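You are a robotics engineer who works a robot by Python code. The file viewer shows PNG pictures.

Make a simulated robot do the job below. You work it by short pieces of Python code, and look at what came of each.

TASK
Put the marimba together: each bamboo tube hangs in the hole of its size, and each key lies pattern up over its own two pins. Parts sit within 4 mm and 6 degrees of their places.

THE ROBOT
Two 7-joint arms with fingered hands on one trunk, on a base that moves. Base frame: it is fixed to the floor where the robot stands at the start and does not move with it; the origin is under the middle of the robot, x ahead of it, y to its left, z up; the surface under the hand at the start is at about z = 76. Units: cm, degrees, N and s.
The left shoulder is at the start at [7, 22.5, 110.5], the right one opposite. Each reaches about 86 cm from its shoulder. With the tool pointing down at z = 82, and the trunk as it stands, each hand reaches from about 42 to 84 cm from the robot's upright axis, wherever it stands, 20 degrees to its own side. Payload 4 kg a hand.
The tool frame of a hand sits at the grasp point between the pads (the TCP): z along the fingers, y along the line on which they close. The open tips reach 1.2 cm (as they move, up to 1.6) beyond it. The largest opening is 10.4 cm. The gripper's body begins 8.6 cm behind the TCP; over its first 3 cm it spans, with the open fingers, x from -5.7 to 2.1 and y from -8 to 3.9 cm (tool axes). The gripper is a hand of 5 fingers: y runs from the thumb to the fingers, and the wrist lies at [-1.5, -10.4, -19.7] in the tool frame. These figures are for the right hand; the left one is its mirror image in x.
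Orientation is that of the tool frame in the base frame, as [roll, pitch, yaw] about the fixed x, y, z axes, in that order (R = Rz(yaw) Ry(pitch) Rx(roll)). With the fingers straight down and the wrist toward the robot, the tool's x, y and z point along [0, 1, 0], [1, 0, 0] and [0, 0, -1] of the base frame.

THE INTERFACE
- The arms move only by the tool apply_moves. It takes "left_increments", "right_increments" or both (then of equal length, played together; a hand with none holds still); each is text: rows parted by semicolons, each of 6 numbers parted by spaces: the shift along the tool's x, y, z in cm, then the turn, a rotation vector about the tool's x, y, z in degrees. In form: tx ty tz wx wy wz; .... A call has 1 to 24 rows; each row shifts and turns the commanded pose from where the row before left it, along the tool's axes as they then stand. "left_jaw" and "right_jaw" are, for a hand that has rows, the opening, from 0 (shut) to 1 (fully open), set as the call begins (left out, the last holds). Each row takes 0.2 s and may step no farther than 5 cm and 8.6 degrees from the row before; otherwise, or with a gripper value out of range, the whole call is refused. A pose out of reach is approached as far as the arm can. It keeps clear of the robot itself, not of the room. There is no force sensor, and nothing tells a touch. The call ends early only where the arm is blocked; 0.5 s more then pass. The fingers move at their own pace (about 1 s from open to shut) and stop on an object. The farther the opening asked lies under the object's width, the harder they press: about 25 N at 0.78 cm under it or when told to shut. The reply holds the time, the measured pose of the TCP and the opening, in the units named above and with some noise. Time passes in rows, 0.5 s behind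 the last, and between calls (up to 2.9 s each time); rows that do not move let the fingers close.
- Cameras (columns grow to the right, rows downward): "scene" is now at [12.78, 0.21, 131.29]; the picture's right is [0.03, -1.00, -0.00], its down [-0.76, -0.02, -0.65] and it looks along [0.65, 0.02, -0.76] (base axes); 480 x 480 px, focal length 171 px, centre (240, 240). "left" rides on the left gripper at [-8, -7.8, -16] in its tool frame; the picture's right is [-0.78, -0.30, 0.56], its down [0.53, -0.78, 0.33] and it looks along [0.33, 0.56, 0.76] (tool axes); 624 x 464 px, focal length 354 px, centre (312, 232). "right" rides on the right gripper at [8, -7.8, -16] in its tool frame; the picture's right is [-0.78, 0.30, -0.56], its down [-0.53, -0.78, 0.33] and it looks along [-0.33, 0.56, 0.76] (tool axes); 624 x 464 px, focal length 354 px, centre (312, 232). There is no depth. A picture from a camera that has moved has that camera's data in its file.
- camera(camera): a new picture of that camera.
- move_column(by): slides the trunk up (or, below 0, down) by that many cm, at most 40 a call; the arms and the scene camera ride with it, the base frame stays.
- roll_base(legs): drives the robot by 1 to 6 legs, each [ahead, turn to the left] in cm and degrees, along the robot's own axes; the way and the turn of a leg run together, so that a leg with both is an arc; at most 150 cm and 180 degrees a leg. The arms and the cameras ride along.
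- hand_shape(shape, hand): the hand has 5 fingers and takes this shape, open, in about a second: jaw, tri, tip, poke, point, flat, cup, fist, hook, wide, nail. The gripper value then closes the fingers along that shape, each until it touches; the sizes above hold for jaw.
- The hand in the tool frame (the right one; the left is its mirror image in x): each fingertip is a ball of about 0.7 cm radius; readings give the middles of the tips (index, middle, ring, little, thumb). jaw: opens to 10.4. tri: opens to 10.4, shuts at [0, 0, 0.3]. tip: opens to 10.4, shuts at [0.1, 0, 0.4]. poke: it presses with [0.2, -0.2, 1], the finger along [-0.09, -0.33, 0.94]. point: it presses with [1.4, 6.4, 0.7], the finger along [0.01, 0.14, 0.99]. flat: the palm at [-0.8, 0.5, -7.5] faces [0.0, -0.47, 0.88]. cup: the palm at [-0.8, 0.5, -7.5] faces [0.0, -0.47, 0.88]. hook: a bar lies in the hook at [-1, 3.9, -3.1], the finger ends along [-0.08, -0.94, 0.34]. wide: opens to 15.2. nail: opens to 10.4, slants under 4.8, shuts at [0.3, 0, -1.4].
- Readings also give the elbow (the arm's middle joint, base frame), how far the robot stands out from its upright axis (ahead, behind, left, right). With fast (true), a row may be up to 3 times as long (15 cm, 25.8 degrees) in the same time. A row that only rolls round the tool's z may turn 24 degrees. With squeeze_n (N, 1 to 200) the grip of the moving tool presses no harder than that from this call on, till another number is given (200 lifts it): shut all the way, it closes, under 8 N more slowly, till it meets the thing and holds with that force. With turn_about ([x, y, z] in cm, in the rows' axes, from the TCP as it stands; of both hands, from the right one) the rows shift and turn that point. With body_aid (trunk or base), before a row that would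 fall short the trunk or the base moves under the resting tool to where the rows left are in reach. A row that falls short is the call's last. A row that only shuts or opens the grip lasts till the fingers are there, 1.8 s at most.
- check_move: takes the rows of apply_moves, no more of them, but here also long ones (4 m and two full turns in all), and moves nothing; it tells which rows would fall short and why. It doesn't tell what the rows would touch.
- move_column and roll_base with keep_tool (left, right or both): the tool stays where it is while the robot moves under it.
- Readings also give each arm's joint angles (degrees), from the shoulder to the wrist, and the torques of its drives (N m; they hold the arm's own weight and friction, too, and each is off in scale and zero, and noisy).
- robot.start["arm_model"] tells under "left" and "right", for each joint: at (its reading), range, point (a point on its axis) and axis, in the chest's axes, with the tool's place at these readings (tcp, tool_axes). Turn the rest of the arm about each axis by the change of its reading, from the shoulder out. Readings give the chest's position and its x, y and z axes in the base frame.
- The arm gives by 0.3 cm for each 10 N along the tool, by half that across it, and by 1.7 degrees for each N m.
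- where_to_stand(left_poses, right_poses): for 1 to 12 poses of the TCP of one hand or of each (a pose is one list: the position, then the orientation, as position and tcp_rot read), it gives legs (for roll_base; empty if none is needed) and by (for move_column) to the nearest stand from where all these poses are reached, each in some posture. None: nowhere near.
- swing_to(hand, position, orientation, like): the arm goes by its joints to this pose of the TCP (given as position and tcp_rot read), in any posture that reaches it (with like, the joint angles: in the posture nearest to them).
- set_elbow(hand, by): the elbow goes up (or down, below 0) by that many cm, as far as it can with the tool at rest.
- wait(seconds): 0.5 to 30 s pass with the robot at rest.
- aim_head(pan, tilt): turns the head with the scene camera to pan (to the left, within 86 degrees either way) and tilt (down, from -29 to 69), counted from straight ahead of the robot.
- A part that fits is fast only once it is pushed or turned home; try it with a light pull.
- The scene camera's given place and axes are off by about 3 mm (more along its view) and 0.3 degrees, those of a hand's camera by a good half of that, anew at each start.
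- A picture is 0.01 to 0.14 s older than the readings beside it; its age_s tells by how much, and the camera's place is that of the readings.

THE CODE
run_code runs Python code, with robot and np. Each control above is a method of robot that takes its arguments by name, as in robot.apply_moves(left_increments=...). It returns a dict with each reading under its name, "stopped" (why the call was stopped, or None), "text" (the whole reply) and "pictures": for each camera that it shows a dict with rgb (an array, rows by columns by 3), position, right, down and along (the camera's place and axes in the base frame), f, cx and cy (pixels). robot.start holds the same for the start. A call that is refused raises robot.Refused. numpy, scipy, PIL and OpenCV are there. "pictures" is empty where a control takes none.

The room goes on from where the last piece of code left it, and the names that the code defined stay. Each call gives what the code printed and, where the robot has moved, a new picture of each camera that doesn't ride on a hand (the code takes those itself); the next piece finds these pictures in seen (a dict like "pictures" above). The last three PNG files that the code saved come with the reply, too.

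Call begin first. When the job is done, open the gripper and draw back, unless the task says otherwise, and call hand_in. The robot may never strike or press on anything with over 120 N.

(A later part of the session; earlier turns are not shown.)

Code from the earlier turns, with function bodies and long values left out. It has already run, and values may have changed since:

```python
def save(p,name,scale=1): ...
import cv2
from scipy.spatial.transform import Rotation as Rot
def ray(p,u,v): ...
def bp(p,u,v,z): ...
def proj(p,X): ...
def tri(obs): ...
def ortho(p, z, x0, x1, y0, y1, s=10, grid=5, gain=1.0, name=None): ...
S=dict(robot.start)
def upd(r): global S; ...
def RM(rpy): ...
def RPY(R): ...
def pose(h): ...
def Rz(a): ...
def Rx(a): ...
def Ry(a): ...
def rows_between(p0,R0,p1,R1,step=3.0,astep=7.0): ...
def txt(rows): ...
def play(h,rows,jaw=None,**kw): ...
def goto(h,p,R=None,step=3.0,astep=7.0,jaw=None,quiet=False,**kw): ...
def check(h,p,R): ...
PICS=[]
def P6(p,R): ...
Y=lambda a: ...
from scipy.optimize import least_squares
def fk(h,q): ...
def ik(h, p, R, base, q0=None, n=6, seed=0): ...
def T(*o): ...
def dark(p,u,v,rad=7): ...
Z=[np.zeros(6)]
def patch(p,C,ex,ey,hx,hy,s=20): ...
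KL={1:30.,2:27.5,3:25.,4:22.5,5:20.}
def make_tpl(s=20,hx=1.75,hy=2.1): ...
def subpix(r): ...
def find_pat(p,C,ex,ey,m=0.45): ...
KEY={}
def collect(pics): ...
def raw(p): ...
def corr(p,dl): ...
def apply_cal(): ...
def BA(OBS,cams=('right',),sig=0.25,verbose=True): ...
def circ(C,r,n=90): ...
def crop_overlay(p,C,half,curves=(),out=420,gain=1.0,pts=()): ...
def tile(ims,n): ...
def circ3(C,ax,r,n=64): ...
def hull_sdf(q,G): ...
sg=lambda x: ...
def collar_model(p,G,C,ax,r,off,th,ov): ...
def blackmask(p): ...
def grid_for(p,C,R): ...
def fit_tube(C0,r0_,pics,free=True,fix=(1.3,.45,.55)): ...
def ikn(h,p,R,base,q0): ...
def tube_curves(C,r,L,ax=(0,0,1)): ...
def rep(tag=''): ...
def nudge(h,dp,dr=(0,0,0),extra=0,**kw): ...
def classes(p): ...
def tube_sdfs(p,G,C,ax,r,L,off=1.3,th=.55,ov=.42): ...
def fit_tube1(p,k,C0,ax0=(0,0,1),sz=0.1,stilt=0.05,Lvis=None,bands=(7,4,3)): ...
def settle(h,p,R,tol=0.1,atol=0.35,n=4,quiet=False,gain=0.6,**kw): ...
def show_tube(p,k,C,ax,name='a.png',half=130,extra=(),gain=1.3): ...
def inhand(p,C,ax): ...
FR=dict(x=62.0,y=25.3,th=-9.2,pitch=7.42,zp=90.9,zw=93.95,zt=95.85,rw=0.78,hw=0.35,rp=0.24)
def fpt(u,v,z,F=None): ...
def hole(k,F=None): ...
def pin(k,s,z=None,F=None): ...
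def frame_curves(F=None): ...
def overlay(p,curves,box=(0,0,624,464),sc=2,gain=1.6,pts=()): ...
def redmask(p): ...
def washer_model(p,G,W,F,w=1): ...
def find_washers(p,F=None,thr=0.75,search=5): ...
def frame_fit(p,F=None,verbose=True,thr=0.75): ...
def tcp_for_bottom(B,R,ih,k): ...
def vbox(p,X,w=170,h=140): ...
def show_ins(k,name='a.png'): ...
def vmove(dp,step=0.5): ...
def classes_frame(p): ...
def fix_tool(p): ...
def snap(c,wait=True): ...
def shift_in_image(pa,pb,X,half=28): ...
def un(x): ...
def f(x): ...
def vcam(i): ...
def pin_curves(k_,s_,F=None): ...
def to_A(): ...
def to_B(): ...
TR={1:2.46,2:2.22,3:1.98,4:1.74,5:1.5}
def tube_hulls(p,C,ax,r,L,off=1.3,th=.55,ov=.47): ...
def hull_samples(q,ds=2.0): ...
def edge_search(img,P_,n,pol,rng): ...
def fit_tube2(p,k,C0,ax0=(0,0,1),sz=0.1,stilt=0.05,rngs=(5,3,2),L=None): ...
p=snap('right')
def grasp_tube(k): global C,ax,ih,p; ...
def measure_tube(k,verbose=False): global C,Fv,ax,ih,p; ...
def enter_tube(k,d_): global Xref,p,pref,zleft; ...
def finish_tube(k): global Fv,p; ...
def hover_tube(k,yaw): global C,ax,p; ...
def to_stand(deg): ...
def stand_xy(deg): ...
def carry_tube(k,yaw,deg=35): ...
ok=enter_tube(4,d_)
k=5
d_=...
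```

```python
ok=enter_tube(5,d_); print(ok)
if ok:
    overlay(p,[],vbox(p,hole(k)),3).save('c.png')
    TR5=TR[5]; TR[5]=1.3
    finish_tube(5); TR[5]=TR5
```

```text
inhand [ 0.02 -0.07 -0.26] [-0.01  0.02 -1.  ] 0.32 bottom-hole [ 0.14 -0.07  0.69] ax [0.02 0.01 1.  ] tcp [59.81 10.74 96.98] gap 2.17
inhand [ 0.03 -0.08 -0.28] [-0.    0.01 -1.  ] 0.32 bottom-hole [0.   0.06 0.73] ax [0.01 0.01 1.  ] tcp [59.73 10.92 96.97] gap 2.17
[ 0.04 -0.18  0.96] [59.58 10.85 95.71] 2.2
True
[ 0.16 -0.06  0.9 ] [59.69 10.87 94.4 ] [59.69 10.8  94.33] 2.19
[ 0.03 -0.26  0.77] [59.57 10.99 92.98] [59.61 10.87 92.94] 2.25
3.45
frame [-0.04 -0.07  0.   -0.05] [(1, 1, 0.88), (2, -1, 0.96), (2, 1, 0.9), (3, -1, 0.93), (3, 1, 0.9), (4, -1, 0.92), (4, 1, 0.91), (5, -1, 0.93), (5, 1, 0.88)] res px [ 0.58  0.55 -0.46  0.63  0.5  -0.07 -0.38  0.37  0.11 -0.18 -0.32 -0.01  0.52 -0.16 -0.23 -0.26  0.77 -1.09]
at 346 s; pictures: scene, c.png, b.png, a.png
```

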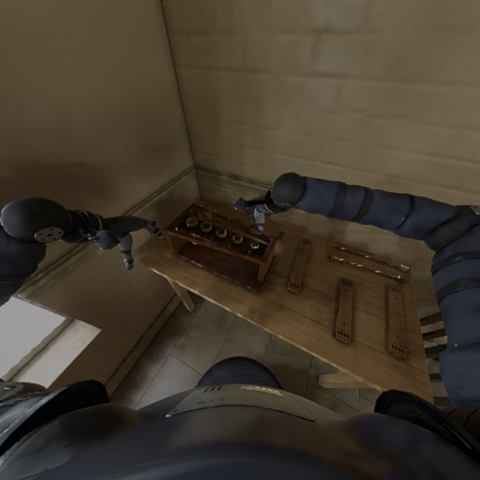

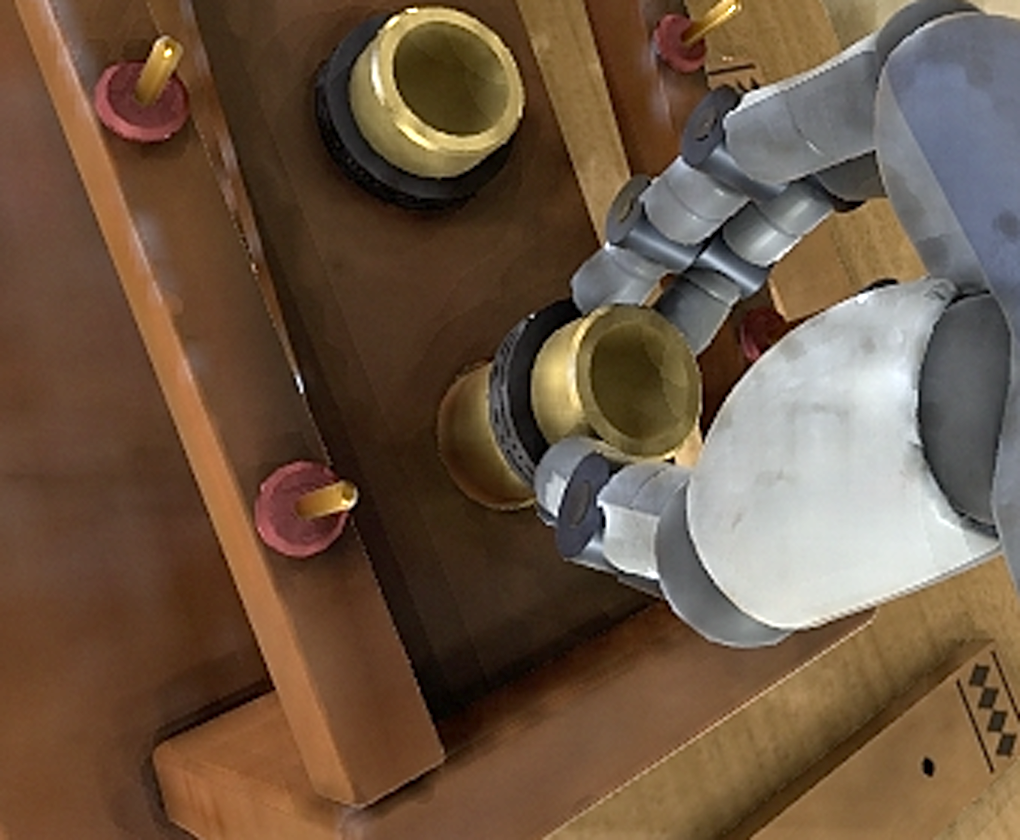

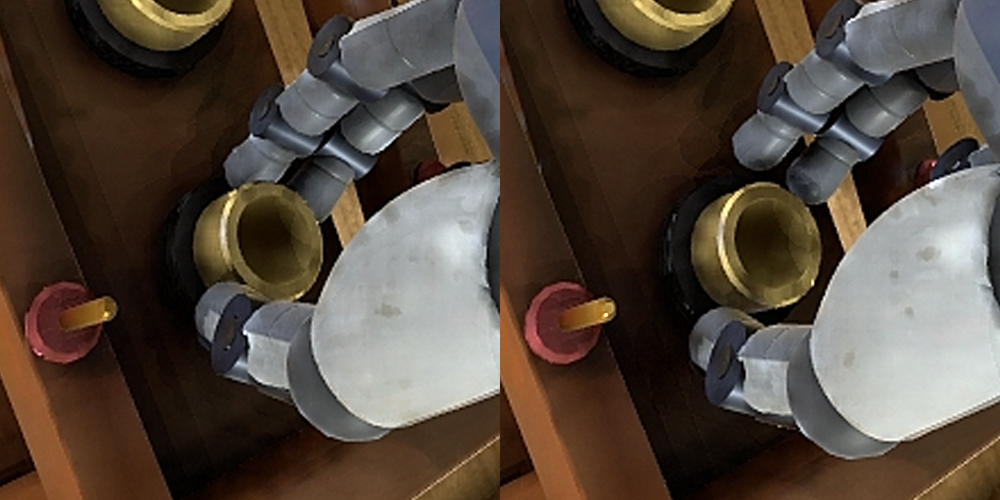

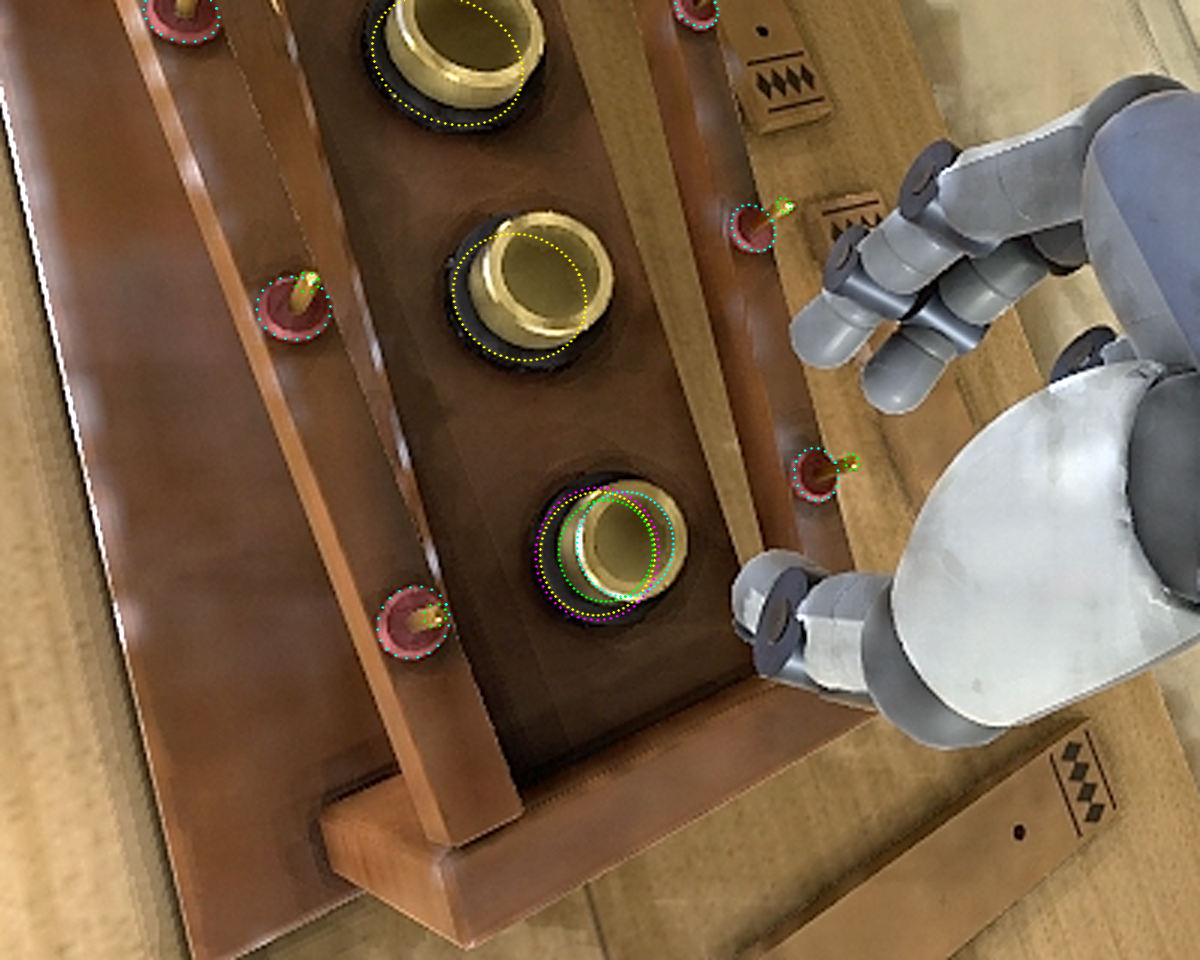

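```python
SH=dict(da=0.9,db=0.5,dp=1.0,sp=1.38,sw=0.12,sl=2.0,hr=0.36,po=2.0,hq=0.276)
def key_sdf(X,Yy,k,sh):
    ax_=np.abs(X)-(KL[k]/2-sh['po']); ay=np.abs(Yy)
    nrm=np.hypot(1/sh['da'],1/sh['db'])
    d=np.minimum(*[(np.abs(ax_)/sh['da']+np.abs(ay-c*sh['dp'])/sh['db']-1)/nrm for c in (.5,1.5)])
    d=np.minimum(d,np.maximum(np.abs(np.abs(ax_)-sh['sp'])-sh['sw'],ay-sh['sl']))
    h=np.hypot(np.abs(X)-sh['hq']*KL[k],Yy)-sh['hr']
    return d,h
def to_plane(p,G,C,R):
    d=p['along']+np.outer((G[:,0]-p['cx'])/p['f'],p['right'])+np.outer((G[:,1]-p['cy'])/p['f'],p['down'])
    o=R.T@(p['position']-C); d=d@R; t=-o[2]/d[:,2]
    return o[0]+t*d[:,0],o[1]+t*d[:,1]
SUB=np.array([[0,0],[.45,0],[-.45,0],[0,.45],[0,-.45]])
def hand_mask(p):
    if 'hm' not in p:
        im=cv2.GaussianBlur(p['rgb'].astype(np.float32),(0,0),1.0); F=((im[...,2]>im[...,0]-8)&(im[...,2]>50)).astype(np.uint8)
        F=cv2.morphologyEx(F,cv2.MORPH_OPEN,np.ones((3,3),np.uint8)); p['hm']=cv2.dilate(cv2.morphologyEx(F,cv2.MORPH_CLOSE,np.ones((15,15),np.uint8)),np.ones((9,9),np.uint8))>0
    return p['hm']
def key_regions(p,k,C,R,ends=(-1,1),holes=True):
    out=[]; hm=hand_mask(p)
    for s_ in ends:
        regs=[('p',s_*(KL[k]/2-2),1.72,2.12)]+([('h',s_*.276*KL[k],.62,.62)] if holes else [])
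        for kind,cx,hx,hy in regs:
            P3=C+np.array([[cx+a_*hx,b_*hy,0] for a_,b_ in ((-1,-1),(1,-1),(1,1),(-1,1))])@R.T
            if ((P3-p['position'])@p['along']).min()<3: continue
            q=proj(p,P3); m=np.zeros(hm.shape,np.uint8); cv2.fillConvexPoly(m,np.round((q-.5)*16).astype(np.int32),1,8,4)
            area=cv2.contourArea(q.astype(np.float32)); m=(m>0)&~hm
            if m.sum()<(0.6 if kind=='p' else 0.95)*area or m.sum()<25: continue
            vv,uu=np.nonzero(m); out.append((kind,s_,np.stack([uu,vv],1)+.5))
    return out
def region_res(p,reg,k,C,R,sh,blur):
    kind,s_,G=reg; key='g%.1f'%blur
    if key not in p: p[key]=cv2.GaussianBlur(p['rgb'][...,0].astype(np.float32),(0,0),blur)
    I=p[key][G[:,1].astype(int),G[:,0].astype(int)]
    sig=np.hypot(blur,0.45 if p['cam']=='right' else 0.9)
    X,Yy=to_plane(p,G,C,R); d0=key_sdf(X,Yy,k,sh)[kind=='h']
    X1,Y1=to_plane(p,G+[.3,0],C,R); X2,Y2=to_plane(p,G+[0,.3],C,R)
    # blur by sampling
    cov=0
    J=np.array([[X1-X,X2-X],[Y1-Yy,Y2-Yy]])/.3; sc=np.sqrt(np.abs(J[0,0]*J[1,1]-J[0,1]*J[1,0]))
    for (a_,b_),w in [((0,0),.25)]+[((1.35*sig*np.cos(t),1.35*sig*np.sin(t)),.125) for t in np.arange(6)*np.pi/3]:
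        d=key_sdf(X+J[0,0]*a_+J[0,1]*b_,Yy+J[1,0]*a_+J[1,1]*b_,k,sh)[kind=='h']
        cov=cov+w/(1+np.exp(np.clip(d/(sc*sig*.36),-30,30)))
    Xc=X-X.mean()
    A=np.stack([np.ones_like(X),cov,Xc*(1-cov),Yy*(1-cov)],1); co=np.linalg.lstsq(A,I,rcond=None)[0]
    con=max(-co[1],8)
    return (A@co-I)/max(co[0],20)*(1 if kind=='p' else 0.6)
def upose(C,R,x): return C+R@x[:3],R@Rot.from_rotvec(np.radians(x[3:6])).as_matrix()
def fit_key(pics,k,C0,R0,sig=(1,1,1,5,5,5),blurs=(2.0,0.8),ends=(-1,1),holes=True,sh=None):
    sh=sh or SH; x=np.zeros(6); sig=np.array(sig,float)
    for bl in blurs:
        regs=[(p,r) for p in pics for r in key_regions(p,k,*upose(C0,R0,x),ends,holes)]
        def f(x):
            C,R=upose(C0,R0,x); return np.concatenate([region_res(p,r,k,C,R,sh,bl)/0.1 for p,r in regs]+[x/sig])
        s=least_squares(f,x,x_scale=[.05,.05,.05,.5,.5,.5],max_nfev=20,diff_step=None); x=s.x
    sd=np.sqrt(np.diag(np.linalg.inv(s.jac.T@s.jac)))
    C,R=upose(C0,R0,x); return C,R,dict(rms=round(float(np.sqrt(np.mean(s.fun[:-6]**2))*.1),3),sd=sd,regs=[(r[0],r[1]) for p,r in regs])
def keyR(ex): ex=np.array([ex[0],ex[1],0.]);ex/=np.linalg.norm(ex); return np.stack([ex,np.cross([0,0,1.],ex),[0,0,1.]],1)
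# shape calibration
cal=[(1,16),(3,18),(3,26),(1,23),(2,8),(3,24),(1,21)]
items=[]
for kk,i in cal:
    q=PICS[i]; C0=np.r_[KEY[kk][0][:2],77.3]
    C_,R_,inf=fit_key([q],kk,C0,keyR(KEY[kk][1]),sig=(1,1,.1,.1,.1,2)); print(kk,i,C_,RPY(R_),inf['rms'],inf['regs'])
    items.append((q,kk,C_,R_,key_regions(q,kk,C_,R_)))
nm=list(SH)
def f(x):
    sh=dict(zip(nm,x[:len(nm)])); r=[]
    for j,(q,kk,C_,R_,regs) in enumerate(items):
        xx=x[len(nm)+6*j:len(nm)+6*j+6]; C2,R2=upose(C_,R_,xx)
        r+=[region_res(q,g,kk,C2,R2,sh,0.8)/.1 for g in regs]+[xx/[1,1,.08,.1,.1,2]]
    return np.concatenate(r)
s=least_squares(f,np.r_[[SH[n] for n in nm],np.zeros(6*len(items))],max_nfev=10,x_scale='jac')
print({n:round(float(v),4) for n,v in zip(nm,s.x)},np.sqrt(np.mean(s.fun**2))*.1,np.sqrt(np.diag(np.linalg.inv(s.jac.T@s.jac)))[:9].round(4).tolist())
SH2=dict(zip(nm,s.x[:len(nm)]))
```

```text
1 16 [68.94 -9.84 77.17] [ 0.01 -0.18 -8.28] 0.028 [('p', -1), ('h', -1), ('p', 1), ('h', 1)]
3 18 [ 53.12 -27.51  77.15] [-0.03 -0.17 -8.23] 0.035 [('p', -1), ('h', -1), ('p', 1), ('h', 1)]
3 26 [ 53.2  -27.41  77.28] [-0.03 -0.15 -8.15] 0.035 [('p', -1), ('h', -1), ('p', 1), ('h', 1)]
1 23 [68.92 -9.81 77.23] [ 0.01 -0.19 -8.27] 0.035 [('p', -1), ('h', -1), ('p', 1), ('h', 1)]
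2 8 [ 55.16 -45.14  77.24] [  0.03  -0.05 -11.44] 0.038 [('p', -1), ('h', -1), ('p', 1), ('h', 1)]
3 24 [ 53.2  -27.4   77.15] [-0.01 -0.3  -8.14] 0.032 [('p', -1), ('h', -1), ('p', 1), ('h', 1)]
1 21 [68.96 -9.94 77.37] [-0.   -0.27 -8.22] 0.032 [('p', -1), ('h', -1), ('p', 1), ('h', 1)]
{'da': 0.8888, 'db': 0.5, 'dp': 1.0009, 'sp': 1.3773, 'sw': 0.1163, 'sl': 1.9909, 'hr': 0.3422, 'po': 2.0002, 'hq': 0.2763} 0.032587922822631565 [0.0022, 0.0013, 0.001, 0.0012, 0.0006, 0.003, 0.0033, 0.0088, 0.0002]
at 346 s; pictures: none, as the robot has not moved
```

```python
SH={n:float(v) for n,v in SH2.items()}
for q,kk,C_,R_,regs in items:
    e=min((-1,1),key=lambda s_:np.linalg.norm(C_+R_[:,0]*s_*10-q['position']))
    C2,R2,inf=fit_key([q],kk,C_,R_,ends=(e,))
    far=lambda C,R:C-R[:,0]*e*.276*KL[kk]
    print(kk,q['id'],round(np.linalg.norm(C_+R_[:,0]*e*10-q['position'])),R_.T@(far(C2,R2)-far(C_,R_)),np.degrees(Rot.from_matrix(R_.T@R2).as_rotvec()),inf['sd'])
goto('right',[72,4,103],Y(5),jaw=0.75)
q=snap('right')
goto('right',[72,18,104],Y(15))
q2=snap('right')
for kk,qq in ((5,q),(4,q),(5,q2),(4,q2)):
    try:
        C_,R_,inf=fit_key([qq],kk,np.r_[KEY[kk][0][:2],77.25],keyR(KEY[kk][1]),sig=(1,1,.1,.1,.1,2),blurs=(3,1.6,.8)); print(kk,C_,RPY(R_),inf['rms'],inf['regs'])
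    except Exception as ex: print(kk,ex)
tile([q['rgb'],q2['rgb']],2).save('a.png'); print(S['right_joint angles'],S['right_elbow'])
```

```text
1 16 42 [-0.02 -0.05 -0.1 ] [-0.4   0.48 -0.1 ] [0.01 0.02 0.05 0.37 0.34 0.08]
3 18 39 [-0.01 -0.01 -0.7 ] [-0.17  2.22 -0.04] [0.01 0.01 0.15 0.58 0.74 0.06]
3 26 39 [-0.02 -0.01 -0.25] [ 0.59  0.58 -0.11] [0.01 0.02 0.12 0.37 0.41 0.08]
1 23 40 [-0.03 -0.02 -0.6 ] [-0.35  2.02 -0.01] [0.01 0.02 0.07 0.53 0.47 0.08]
2 8 51 [-0.    0.06  0.07] [ 1.5  -0.18  0.16] [0.03 0.05 0.11 0.83 0.81 0.17]
3 24 39 [-0.06 -0.04 -1.43] [-1.73  5.08 -0.04] [0.01 0.01 0.11 0.87 0.76 0.05]
1 21 32 [-0.01 -0.01 -0.61] [-0.    1.9   0.02] [0.   0.01 0.07 0.36 0.4  0.05]
right at [ 71.89   3.83 103.21] err [-0.11 -0.17  0.21] rot err [-0.1  -0.01  0.  ] gap 7.97
right at [ 72.23  17.81 104.05] err [ 0.23 -0.19  0.05] rot err [0.17 0.15 0.  ] gap 7.97
5 [84.17  9.53 77.22] [-0.01 -0.01 82.97] 0.042 [('p', -1), ('h', -1), ('p', 1), ('h', 1)]
4 [85.7  35.65 77.13] [ 0.04  0.01 87.54] 0.035 [('p', -1), ('h', -1)]
5 [83.99  9.44 77.12] [ 0.01 -0.06 82.86] 0.039 [('h', -1), ('p', 1), ('h', 1)]
4 [85.54 35.52 77.14] [ 0.08 -0.02 87.36] 0.038 [('p', -1), ('h', -1), ('p', 1), ('h', 1)]
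[88.7, 12.8, -85.1, 71.0, 55.1, -75.0, 62.2] [52.05, -15.68, 121.8]
at 350 s; pictures: scene, a.png
```

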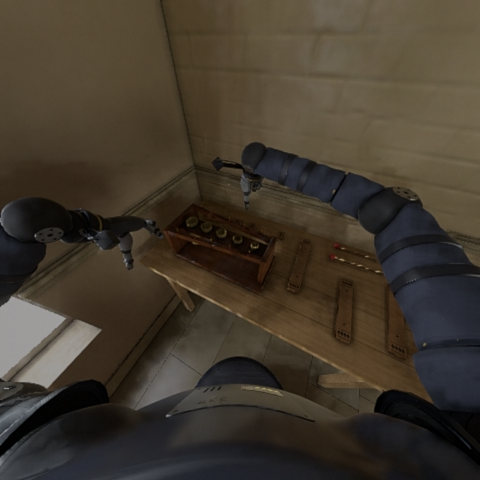

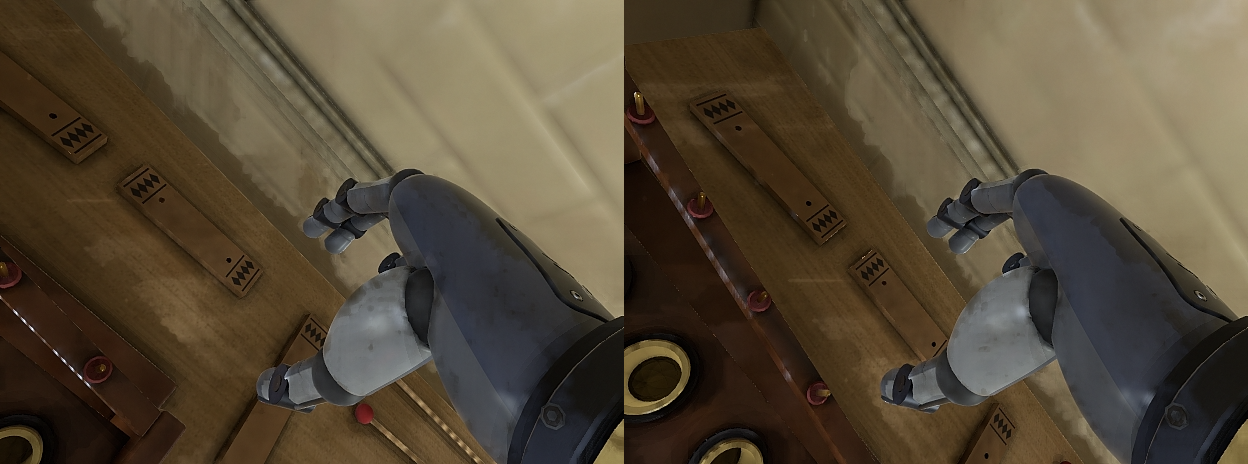

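```python
KEY[5]=(np.array([84.1,9.5,77.2]),Rz(82.9)@np.array([1.,0,0])); KEY[4]=(np.array([85.6,35.55,77.2]),Rz(87.4)@np.array([1.,0,0]))
def frame_points():
    P_=[]
    for u in np.arange(-21.5,21.6,0.5):
        v=6.9+0.276*2.5/7.35*u
        for s_ in (-1,1):
            for z in (93.7,91.7): P_.append(fpt(u,s_*(v+0.95),z))
    for kk in range(1,6):
        for s_ in (-1,1): P_.append(pin(kk,s_,96.0))
    for u,vv in ((-21.5,7.8),(-19.5,7.8),(19.3,10.8),(21.3,10.8)):
        for v in np.linspace(-vv,vv,20):
            for z in (93.8,90,85,80): P_.append(fpt(u,v,z))
    return np.array(P_)
FP=frame_points()
def segd(P_,A,B):
    t=np.clip((P_-A)@(B-A)/max((B-A)@(B-A),1e-9),0,1); return np.linalg.norm(P_-A-t[:,None]*(B-A),axis=1).min()
def clearance(t,R,el,extra=None):
    P_=FP if extra is None else np.vstack([FP,extra])
    W=t+R@[-1.5,-10.4,-19.7]; Cm=t+R@[8.5,-8.7,-17.2]
    return dict(wrist=round(segd(P_,W,W)-4.3,1),fore=round(segd(P_,W,np.array(el))-4.5,1),mount=round(segd(P_,W,t+R@[-1.5,-3,-10])-4,1),cam=round(segd(P_,Cm,Cm)-3.5,1),br=round(segd(P_,Cm,t+R@[-1.5,-7,-15.3])-2.2,1))
def now_clear(): return clearance(*pose('right'),S['right_elbow'])
goto('right',[62,-2,106],Y(-25))
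to_stand(40)
b=(*S['robot x, y, heading'],S['chest position'][2]); print(b)
for nm_,t,R in (('k5',np.array([84.1,9.5,77.2]),Y(-7.1)),('k4end',np.array([85.2,27,77.2]),Y(-2.6)),('k4mid',np.array([85.6,35.5,77.2]),Y(-2.6))):
    o=ikn('right',t,R,b,S['right_joint angles']); print(nm_,round(o[0],2),o[2].round(0),o[3].round(0),clearance(t,R,o[3]))
print(pose('right')[0],S['right_joint angles'],S['left_position'])
```

```text
right at [ 62.    -1.9  105.91] err [ 0.    0.1  -0.09] rot err [0.22 0.01 0.2 ] gap 7.97
[14.89, 5.23, 40.6] [58.6, 27.0, 60.0, 47.5]
(14.89, 5.23, 40.6, 121.89)
k5 0.0 [ 48.  56. -75.  88.  27. -67.  96.] [ 63. -18. 109.] {'wrist': np.float64(4.0), 'fore': np.float64(3.0), 'mount': np.float64(4.3), 'cam': np.float64(4.5), 'br': np.float64(5.8)}
k4end 0.0 [ 61.  29. -83.  59.  32. -66.  90.] [ 64.  -1. 108.] {'wrist': np.float64(1.2), 'fore': np.float64(1.0), 'mount': np.float64(1.5), 'cam': np.float64(0.6), 'br': np.float64(1.9)}
k4mid 0.0 [ 64.   8. -78.  27.  31. -59.  80.] [ 59.  10. 108.] {'wrist': np.float64(-0.1), 'fore': np.float64(-1.1), 'mount': np.float64(0.1), 'cam': np.float64(-2.0), 'br': np.float64(-0.7)}
[ 66.56  25.87 105.93] [97.2, 37.9, -91.5, 113.0, 62.1, -105.5, 110.6] [29.42, 52.89, 105.04]
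at 355 s; pictures: scene
```

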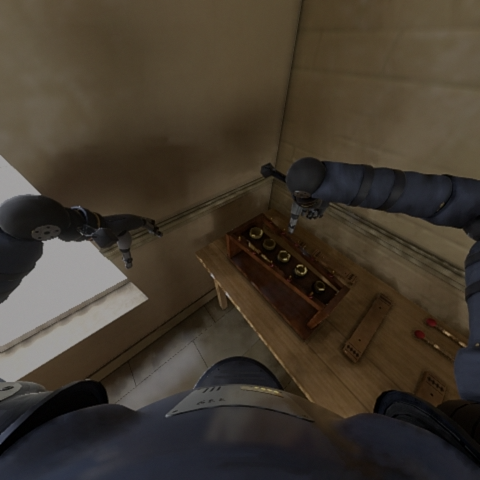

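```python
KW=4.66; KT=1.2
def key_curves(k,C,R):
    cs=[]; L=KL[k]/2
    def seg(a_,b_,n=60): return C+np.linspace(a_,b_,n)@R.T
    for s_ in (-1,1):
        cs+=[(seg([-L,s_*KW/2,0],[L,s_*KW/2,0],200),(0,255,255)),(seg([s_*L,-KW/2,0],[s_*L,KW/2,0],40),(0,255,255))]
        cs+=[(seg([-L,s_*KW/2,-KT],[L,s_*KW/2,-KT],100),(255,0,255))]
        cs.append((circ3(C+R[:,0]*s_*SH['hq']*KL[k],R[:,2],SH['hr'],40),(0,255,0)))
        for c in (-1.5,-.5,.5,1.5):
            x0=s_*(L-2); v=[[x0-.89,c,0],[x0,c+.5,0],[x0+.89,c,0],[x0,c-.5,0]]
            cs+=[(seg(v[i],v[(i+1)%4],8),(255,255,0)) for i in range(4)]
    return cs
def tool_for_key(Rk,Rnear):
    # tool x along the key, z down
    c=[np.stack([s_*Rk[:,0],-s_*Rk[:,1],-Rk[:,2]],1) for s_ in (1,-1)]
    return max(c,key=lambda M:np.trace(M.T@Rnear))
def meas_table_key(k,C0,R0,blurs=(3,1.6,.8),sz=.15):
    global p
    p=snap('right'); C_,R_,inf=fit_key([p],k,C0,R0,sig=(1,1,sz,.15,.15,2),blurs=blurs)
    Rt=tool_for_key(R_,p['R'])
    print('key',C_,RPY(R_),inf['rms'],inf['regs'],'| in tool',p['R'].T@(C_-p['tcp']),'rot',np.degrees(Rot.from_matrix(p['R'].T@Rt).as_rotvec()))
    return C_,R_
k=5; Ck,Rk=KEY[5][0],keyR(KEY[5][1]); Rg=tool_for_key(Rk,Y(0))
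goto('right',[80,12,104],Rg,jaw=7.0/10.4)
goto('right',np.r_[Ck[:2],96],Rg); print(now_clear())
goto('right',np.r_[Ck[:2],86],Rg,step=2); print(now_clear(),S['right_elbow'])
Ck,Rk=meas_table_key(5,Ck,Rk)
overlay(p,key_curves(5,Ck,Rk),gain=1.2).save('b.png')
goto('right',np.r_[Ck[:2],80],Rg,step=1); print(now_clear(),S['right_elbow'])
Ck,Rk=meas_table_key(5,Ck,Rk)
overlay(p,key_curves(5,Ck,Rk),(80,120,420,400),4,gain=1.2).save('a.png')
```

```text
right at [ 80.22  11.8  103.83] err [ 0.22 -0.2  -0.17] rot err [-0.03 -0.2  -0.3 ] gap 7.18
right at [83.88  9.48 96.  ] err [-0.22 -0.02  0.  ] rot err [-0.2   0.02  0.2 ] gap 7.18
{'wrist': np.float64(17.2), 'fore': np.float64(17.0), 'mount': np.float64(14.7), 'cam': np.float64(16.0), 'br': np.float64(17.0)}
right at [83.91  9.53 86.26] err [-0.19  0.03  0.26] rot err [0.14 0.29 0.2 ] gap 7.18
{'wrist': np.float64(8.9), 'fore': np.float64(8.7), 'mount': np.float64(8.9), 'cam': np.float64(8.5), 'br': np.float64(9.8)} [65.76, -17.95, 118.23]
key [83.93  9.65 77.22] [-0.1  -0.08 82.96] 0.05 [('h', -1), ('p', 1), ('h', 1)] | in tool [-0.04  0.22  9.  ] rot [-0.46 -0.08  0.11]
right at [83.96  9.69 79.78] err [ 0.03  0.04 -0.22] rot err [ 0.09 -0.11 -0.  ] gap 7.18
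{'wrist': np.float64(4.9), 'fore': np.float64(4.7), 'mount': np.float64(5.2), 'cam': np.float64(5.0), 'br': np.float64(6.3)} [66.16, -16.32, 115.33]
key [84.13  9.63 77.31] [-0.3  -0.02 83.  ] 0.051 [('p', 1), ('h', 1)] | in tool [-0.19  0.12  2.5 ] rot [-0.2  -0.14 -0.25]
at 362 s; pictures: scene, b.png, a.png
```

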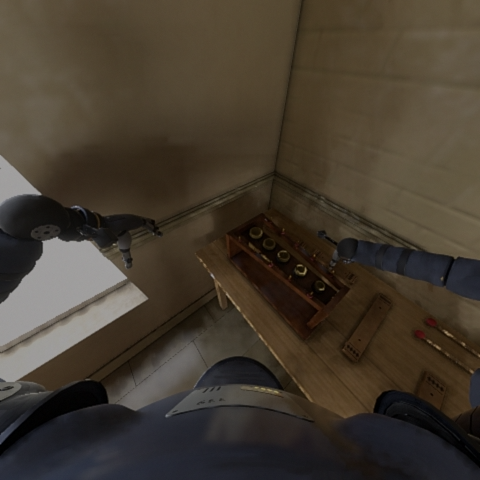

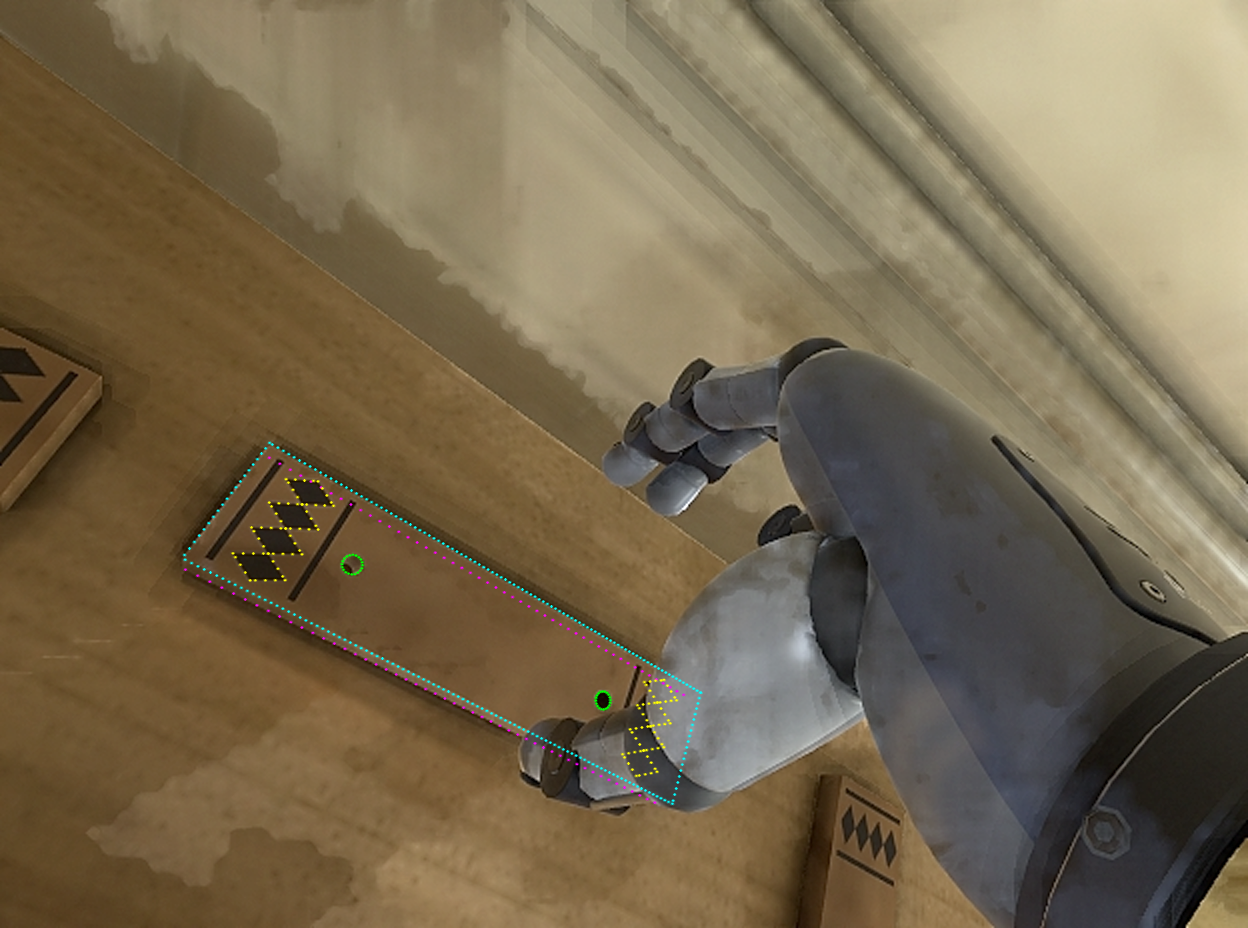

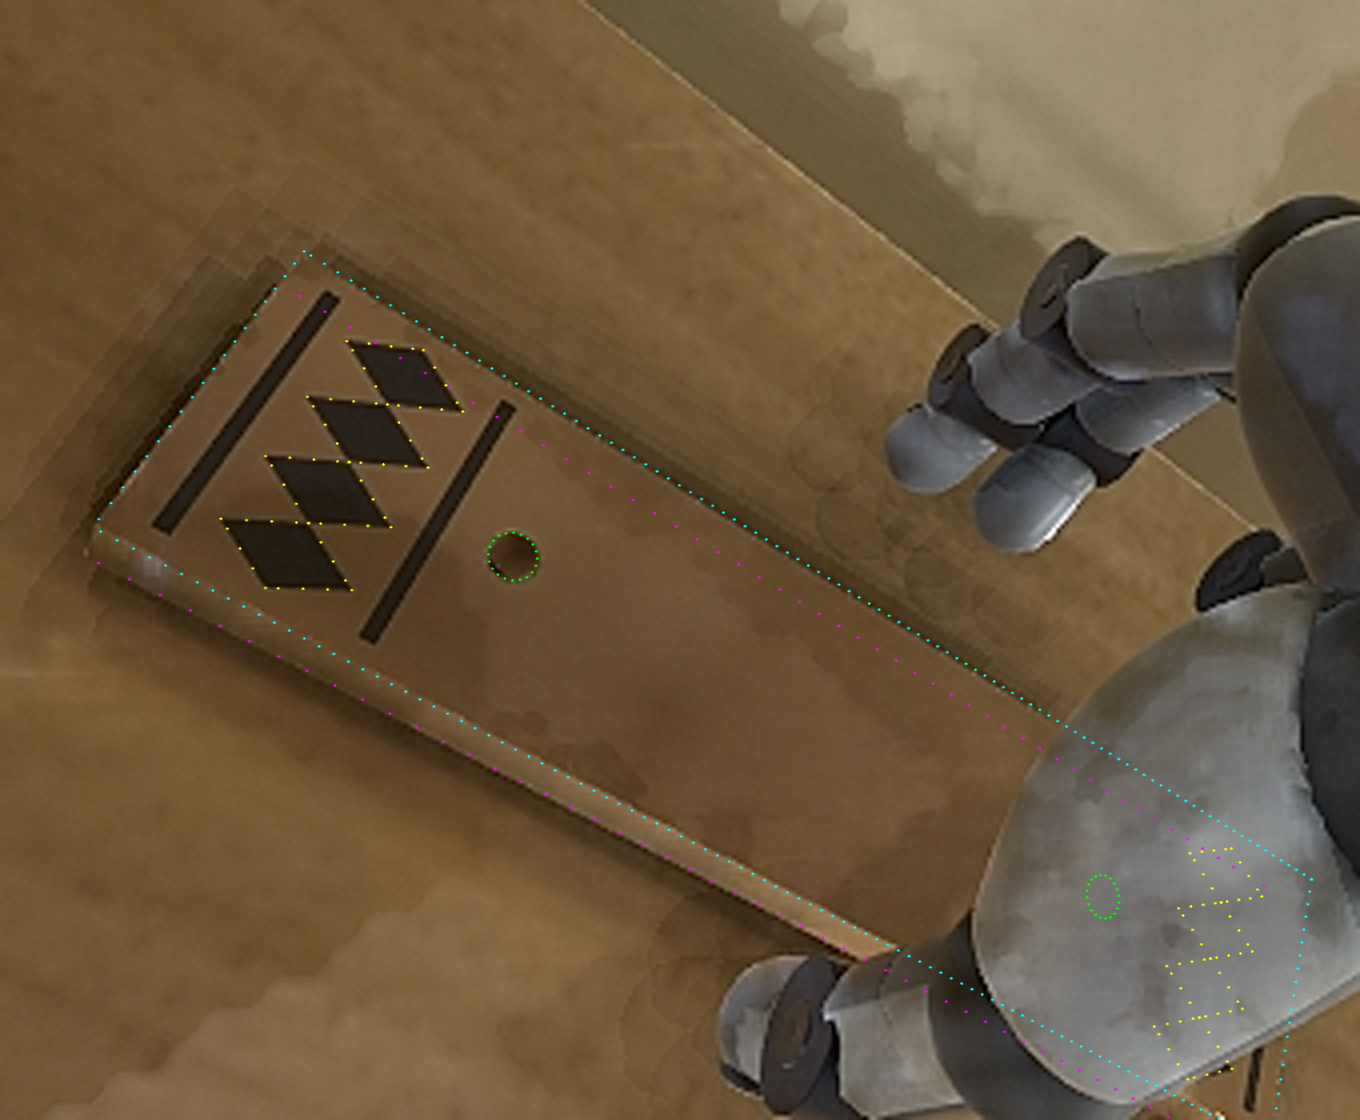

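```python
KW=4.6; KT=1.25
KIH=np.array([0,-0.08,0.0])
def tmove(dt,dr=(0,0,0),step=0.5,h='right',**kw):
    n=int(max(1,np.ceil(np.linalg.norm(dt)/step),np.ceil(np.linalg.norm(dr)/2)))
    return play(h,[np.r_[np.array(dt,float)/n,np.array(dr,float)/n]]*n,**kw)
def meas_table_key(k,C0,R0,blurs=(3,1.6,.8),sz=.15,holes=False):
    global p
    p=snap('right'); C_,R_,inf=fit_key([p],k,C0,R0,sig=(1,1,sz,.15,.15,2),blurs=blurs,holes=holes)
    Rt=tool_for_key(R_,p['R'])
    p['kt']=p['R'].T@(C_-p['tcp']); p['kr']=np.degrees(Rot.from_matrix(p['R'].T@Rt).as_rotvec())
    print('key',C_,RPY(R_),inf['rms'],inf['regs'],'| in tool',p['kt'],'rot',p['kr'])
    return C_,R_
def meas_hand_key(k,blurs=(2.5,.8),sig=(.3,.3,.3,3,3,3),q=None):
    global p,kih,Ck,Rk
    p=q or snap('right')
    Ck,Rk,inf=fit_key([p],k,p['tcp']+p['R']@kih[0],p['R']@kih[1],sig=sig,blurs=blurs,holes=False)
    kih=(p['R'].T@(Ck-p['tcp']),p['R'].T@Rk)
    Rt=tool_for_key(Rk,p['R']); p['kr']=np.degrees(Rot.from_matrix(p['R'].T@Rt).as_rotvec())
    print('in hand',kih[0],'rot',p['kr'],inf['rms'],'sd',inf['sd'],'gap',S['right_finger_gap'],'tcp',p['tcp'])
def show_key(k,name='a.png',extra=()): overlay(p,key_curves(k,Ck,Rk)+list(extra),(20,80,420,420),3,gain=1.3).save(name)
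tmove(p['R'].T@(Ck-p['tcp'])-KIH-[0,0,0.5],(0,0,0),0.4,jaw=5.9/10.4)
Ck,Rk=meas_table_key(5,Ck,Rk)
tmove(p['kt']-KIH,p['kr']*0.5,0.2)
Ck,Rk=meas_table_key(5,Ck,Rk); print(S['right_fingertips'],now_clear()); show_key(5,'b.png')
kih=(p['kt'],p['R'].T@Rk)
play('right',Z,jaw=0.0,squeeze_n=15); meas_hand_key(5); print(S['right_fingertips'])
vmove([0,0,2],0.4); meas_hand_key(5); print(S['right_fingertips']); show_key(5)
```

```text
key [84.1   9.51 77.17] [-0.42 -0.03 83.1 ] 0.056 [('p', 1)] | in tool [-0.   -0.08  0.56] rot [-0.35 -0.1  -0.24]
key [84.04  9.61 77.08] [-0.47  0.11 83.03] 0.056 [('p', 1)] | in tool [-0.03 -0.11  0.01] rot [-0.37 -0.2  -0.26]
[[0.91, 3.62, 0.39], [-0.9, 3.68, 0.36], [-2.55, -0.69, -5.65], [-3.72, -0.88, -6.26], [0.01, -3.65, 0.31]] {'wrist': np.float64(4.1), 'fore': np.float64(3.8), 'mount': np.float64(4.4), 'cam': np.float64(4.7), 'br': np.float64(6.0)}
in hand [-0.01 -0.07  0.03] rot [-0.09 -0.07 -0.23] 0.053 sd [0.   0.01 0.02 0.09 0.17 0.03] gap 3.83 tcp [84.17  9.6  77.1 ]
[[0.87, 2.66, 0.4], [-0.78, 2.64, 0.42], [-2.47, -0.77, -6.24], [-3.59, -0.78, -6.69], [-0.02, -2.88, 0.25]]
in hand [-0.02 -0.1   0.01] rot [ 0.43  0.42 -1.04] 0.05 sd [0.   0.01 0.02 0.09 0.17 0.03] gap 3.87 tcp [84.11  9.57 79.15]
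[[0.87, 2.66, 0.4], [-0.78, 2.64, 0.42], [-2.46, -0.5, -6.47], [-3.62, -0.47, -7.0], [-0.02, -2.88, 0.25]]
at 370 s; pictures: scene, b.png, a.png
```

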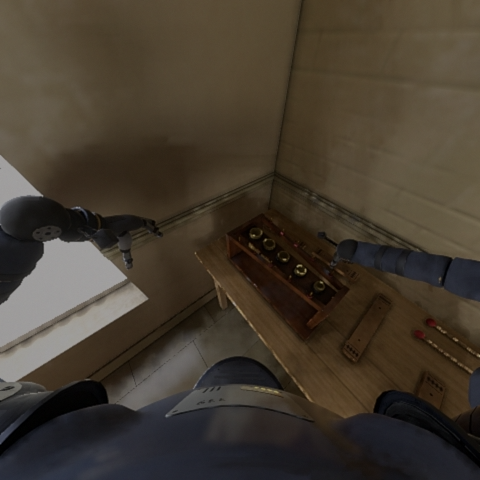

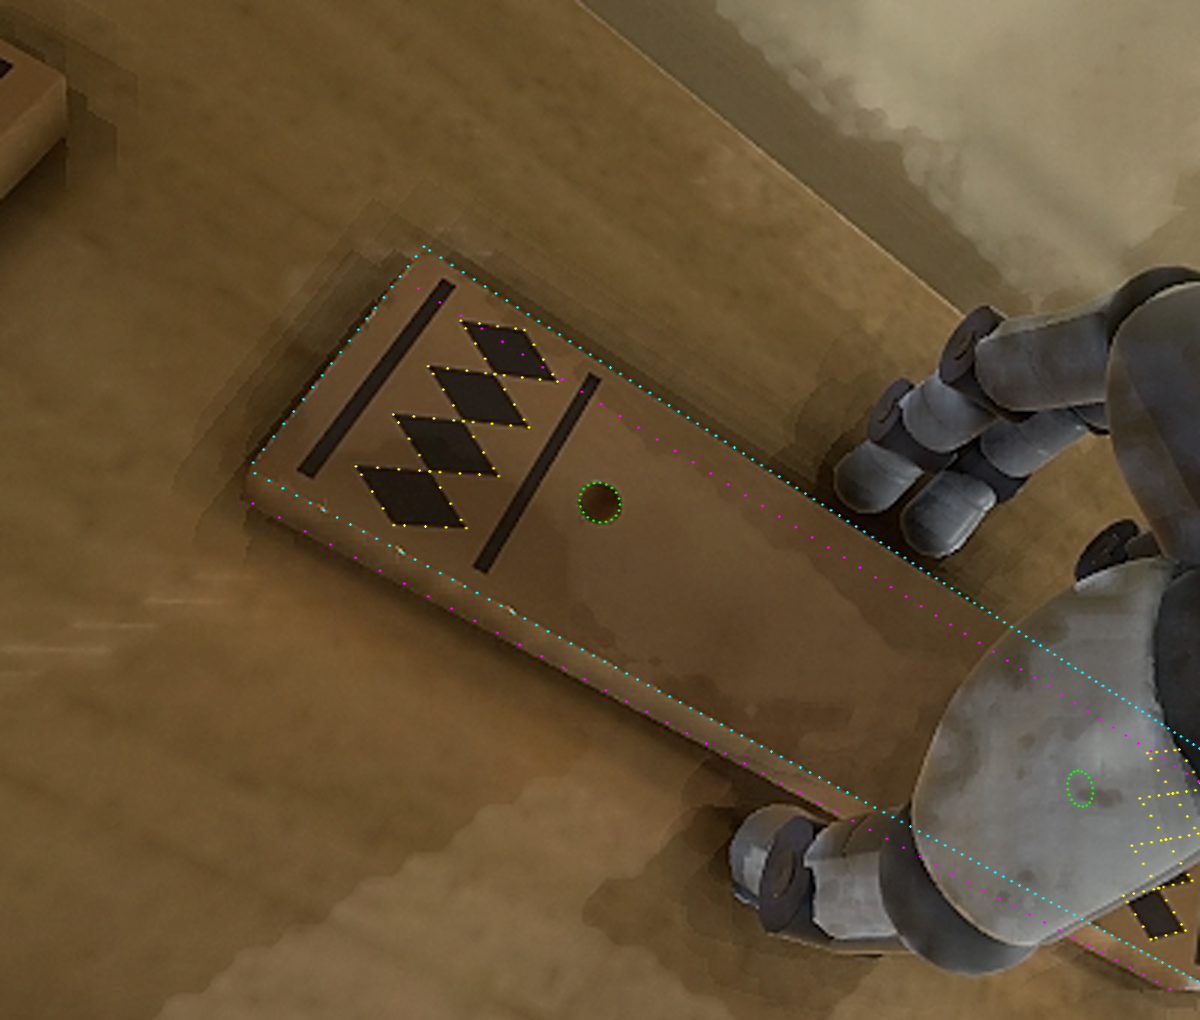

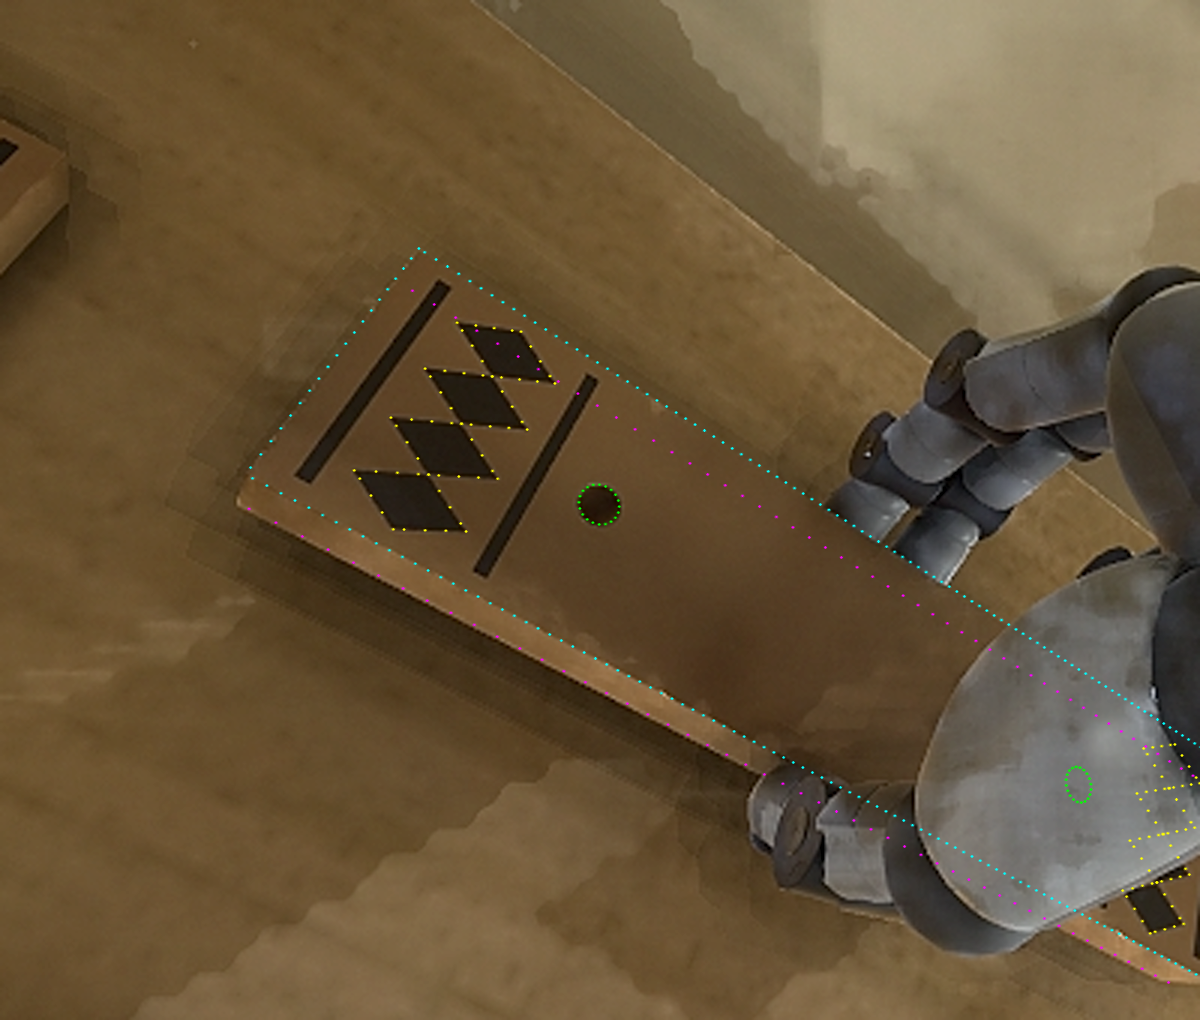

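```python
def key_pts_on_frame(k):
    return np.array([fpt((3-k)*FR['pitch']+du,dv,95.3) for du in np.linspace(-2.3,2.3,6) for dv in np.linspace(-KL[k]/2,KL[k]/2,21)])
E5=key_pts_on_frame(5)
def tiltR(yaw,tl): return Y(yaw)@Rx(tl)
print((tiltR(0,4)@[-1.5,-10.4,-19.7]),(tiltR(0,-4)@[-1.5,-10.4,-19.7]))
for nm_,t,R in (('k4end',np.array([85.2,26,77.2]),tiltR(-6,4)),('k4end',np.array([85.2,26,77.2]),tiltR(-3,0)),('drag',np.array([86,15,77.2]),tiltR(-8,4)),('drag',np.array([86,5,77.2]),tiltR(-8,4)),('regr',np.array([87.5,11,77.2]),tiltR(-8,0))):
    o=ikn('right',t,R,b,S['right_joint angles']); el=o[3]+[0,0,5]; print(nm_,round(o[0],2),o[3].round(0),{k_:float(v) for k_,v in clearance(t,R,el).items()},{k_:float(v) for k_,v in clearance(t,R,el,E5).items()})
vmove([0,0,8],0.8); meas_hand_key(5)
vmove([0,0,14],1.2); meas_hand_key(5); print(now_clear())
```

```text
[-9.   -1.5  20.38] [-11.75  -1.5   18.93]
k4end 0.0 [ 65.  -1. 109.] {'wrist': 2.8, 'fore': 2.6, 'mount': 3.1, 'cam': 2.6, 'br': 3.9} {'wrist': 2.8, 'fore': 2.6, 'mount': 3.1, 'cam': 2.6, 'br': 3.9}
k4end 0.0 [ 65.  -2. 108.] {'wrist': 1.4, 'fore': 1.2, 'mount': 1.7, 'cam': 0.9, 'br': 2.2} {'wrist': 1.4, 'fore': 1.2, 'mount': 1.7, 'cam': 0.9, 'br': 2.2}
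drag 0.0 [ 65. -11. 110.] {'wrist': 5.9, 'fore': 5.7, 'mount': 6.2, 'cam': 6.4, 'br': 7.7} {'wrist': 3.9, 'fore': 2.7, 'mount': 4.2, 'cam': 6.4, 'br': 7.7}
drag 0.0 [ 64. -20. 111.] {'wrist': 6.9, 'fore': 6.5, 'mount': 7.2, 'cam': 8.9, 'br': 10.2} {'wrist': 4.2, 'fore': 4.0, 'mount': 4.5, 'cam': 7.0, 'br': 7.9}
regr 0.0 [ 65. -14. 111.] {'wrist': 6.7, 'fore': 6.3, 'mount': 7.0, 'cam': 7.5, 'br': 8.8} {'wrist': 3.2, 'fore': 2.9, 'mount': 3.5, 'cam': 7.5, 'br': 8.7}
in hand [ 0.03 -0.12  0.  ] rot [0.16 0.37 0.13] 0.039 sd [0.   0.01 0.02 0.09 0.17 0.03] gap 3.87 tcp [84.19  9.53 87.25]
in hand [-0.03 -0.1  -0.04] rot [ 0.19 -1.03 -0.92] 0.042 sd [0.   0.01 0.02 0.09 0.17 0.03] gap 3.86 tcp [ 84.09   9.56 101.17]
{'wrist': np.float64(21.9), 'fore': np.float64(21.7), 'mount': np.float64(18.1), 'cam': np.float64(20.7), 'br': np.float64(21.5)}
at 376 s; pictures: scene
```

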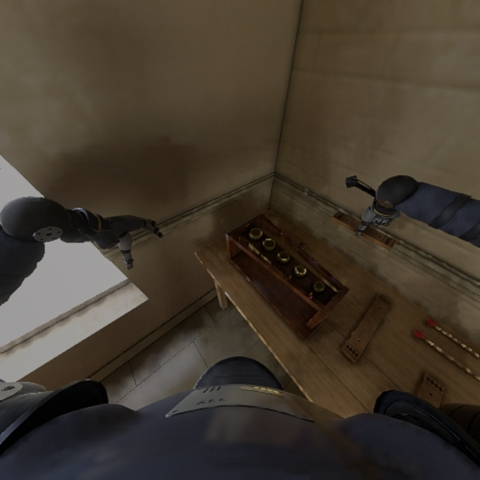

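```python
to_stand(20)
Rp=Y(90+FR['th'])
tg=np.r_[hole(5)[:2],101.5]
print(pose('right')[0],check('right',tg,Rp)[:100])
goto('right',tg,Rp,step=1.5,astep=4); print(S['right_joint angles'],S['right_elbow'])
t=check('left',[54,36,104],Y(-70)); print(t[:100])
if t.startswith('every'): goto('left',[54,36,104],Y(-70)); print(S['left_elbow'])
meas_hand_key(5); Fv=frame_fit(p)
overlay(p,key_curves(5,Ck,Rk)+frame_curves(Fv),gain=1.3).save('a.png')
ql=snap('left'); Fl=frame_fit(ql,thr=0.6)
overlay(ql,key_curves(5,Ck,Rk)+frame_curves(Fl),gain=1.3).save('b.png')
```

```text
[7.35, 1.12, 19.0] [60.7, 27.0, 59.9, 59.0]
[ 73.98 -19.85 101.2 ] every row is in reach
right fingertips at the last pose, as now bent (base frame): [[59.0, 13.8, 101
right at [ 59.45  11.12 101.57] err [-0.02  0.16  0.07] rot err [-0.18  0.13  0.05] gap 3.85
[93.5, 43.2, -94.8, 105.5, 91.5, -50.2, 0.7] [52.56, -29.72, 122.77]
every row is in reach
left fingertips at the last pose, as now bent (base frame): [[55.3, 30.4, 103.
left at [ 53.71  36.   104.11] err [-0.29  0.    0.11] rot err [ 0.03 -0.09 -0.2 ] gap 10.37
[24.67, 48.84, 108.18]
in hand [ 0.06 -0.11 -0.01] rot [ 0.01 -0.85  0.47] 0.038 sd [0.   0.01 0.03 0.1  0.18 0.03] gap 3.87 tcp [ 59.46  11.24 101.36]
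frame [ 0.09  0.07  0.05 -0.41] [(1, -1, 0.83), (1, 1, 0.84), (2, -1, 0.93), (2, 1, 0.89), (3, -1, 0.93)] res px [-0.34  0.32  0.36  0.21 -0.03 -0.27  0.39 -0.18 -0.13 -0.04]
frame [-0.1   0.03  0.15  0.11] [(1, -1, 0.66), (2, -1, 0.89), (3, -1, 0.95), (4, -1, 0.87), (4, 1, 0.81), (5, -1, 0.91), (5, 1, 0.76)] res px [-0.55  0.04 -0.04 -0.28  0.65  0.03  0.32 -0.27 -0.48  0.11 -0.01  0.09  0.23  0.67]
at 388 s; pictures: scene, a.png, b.png
```

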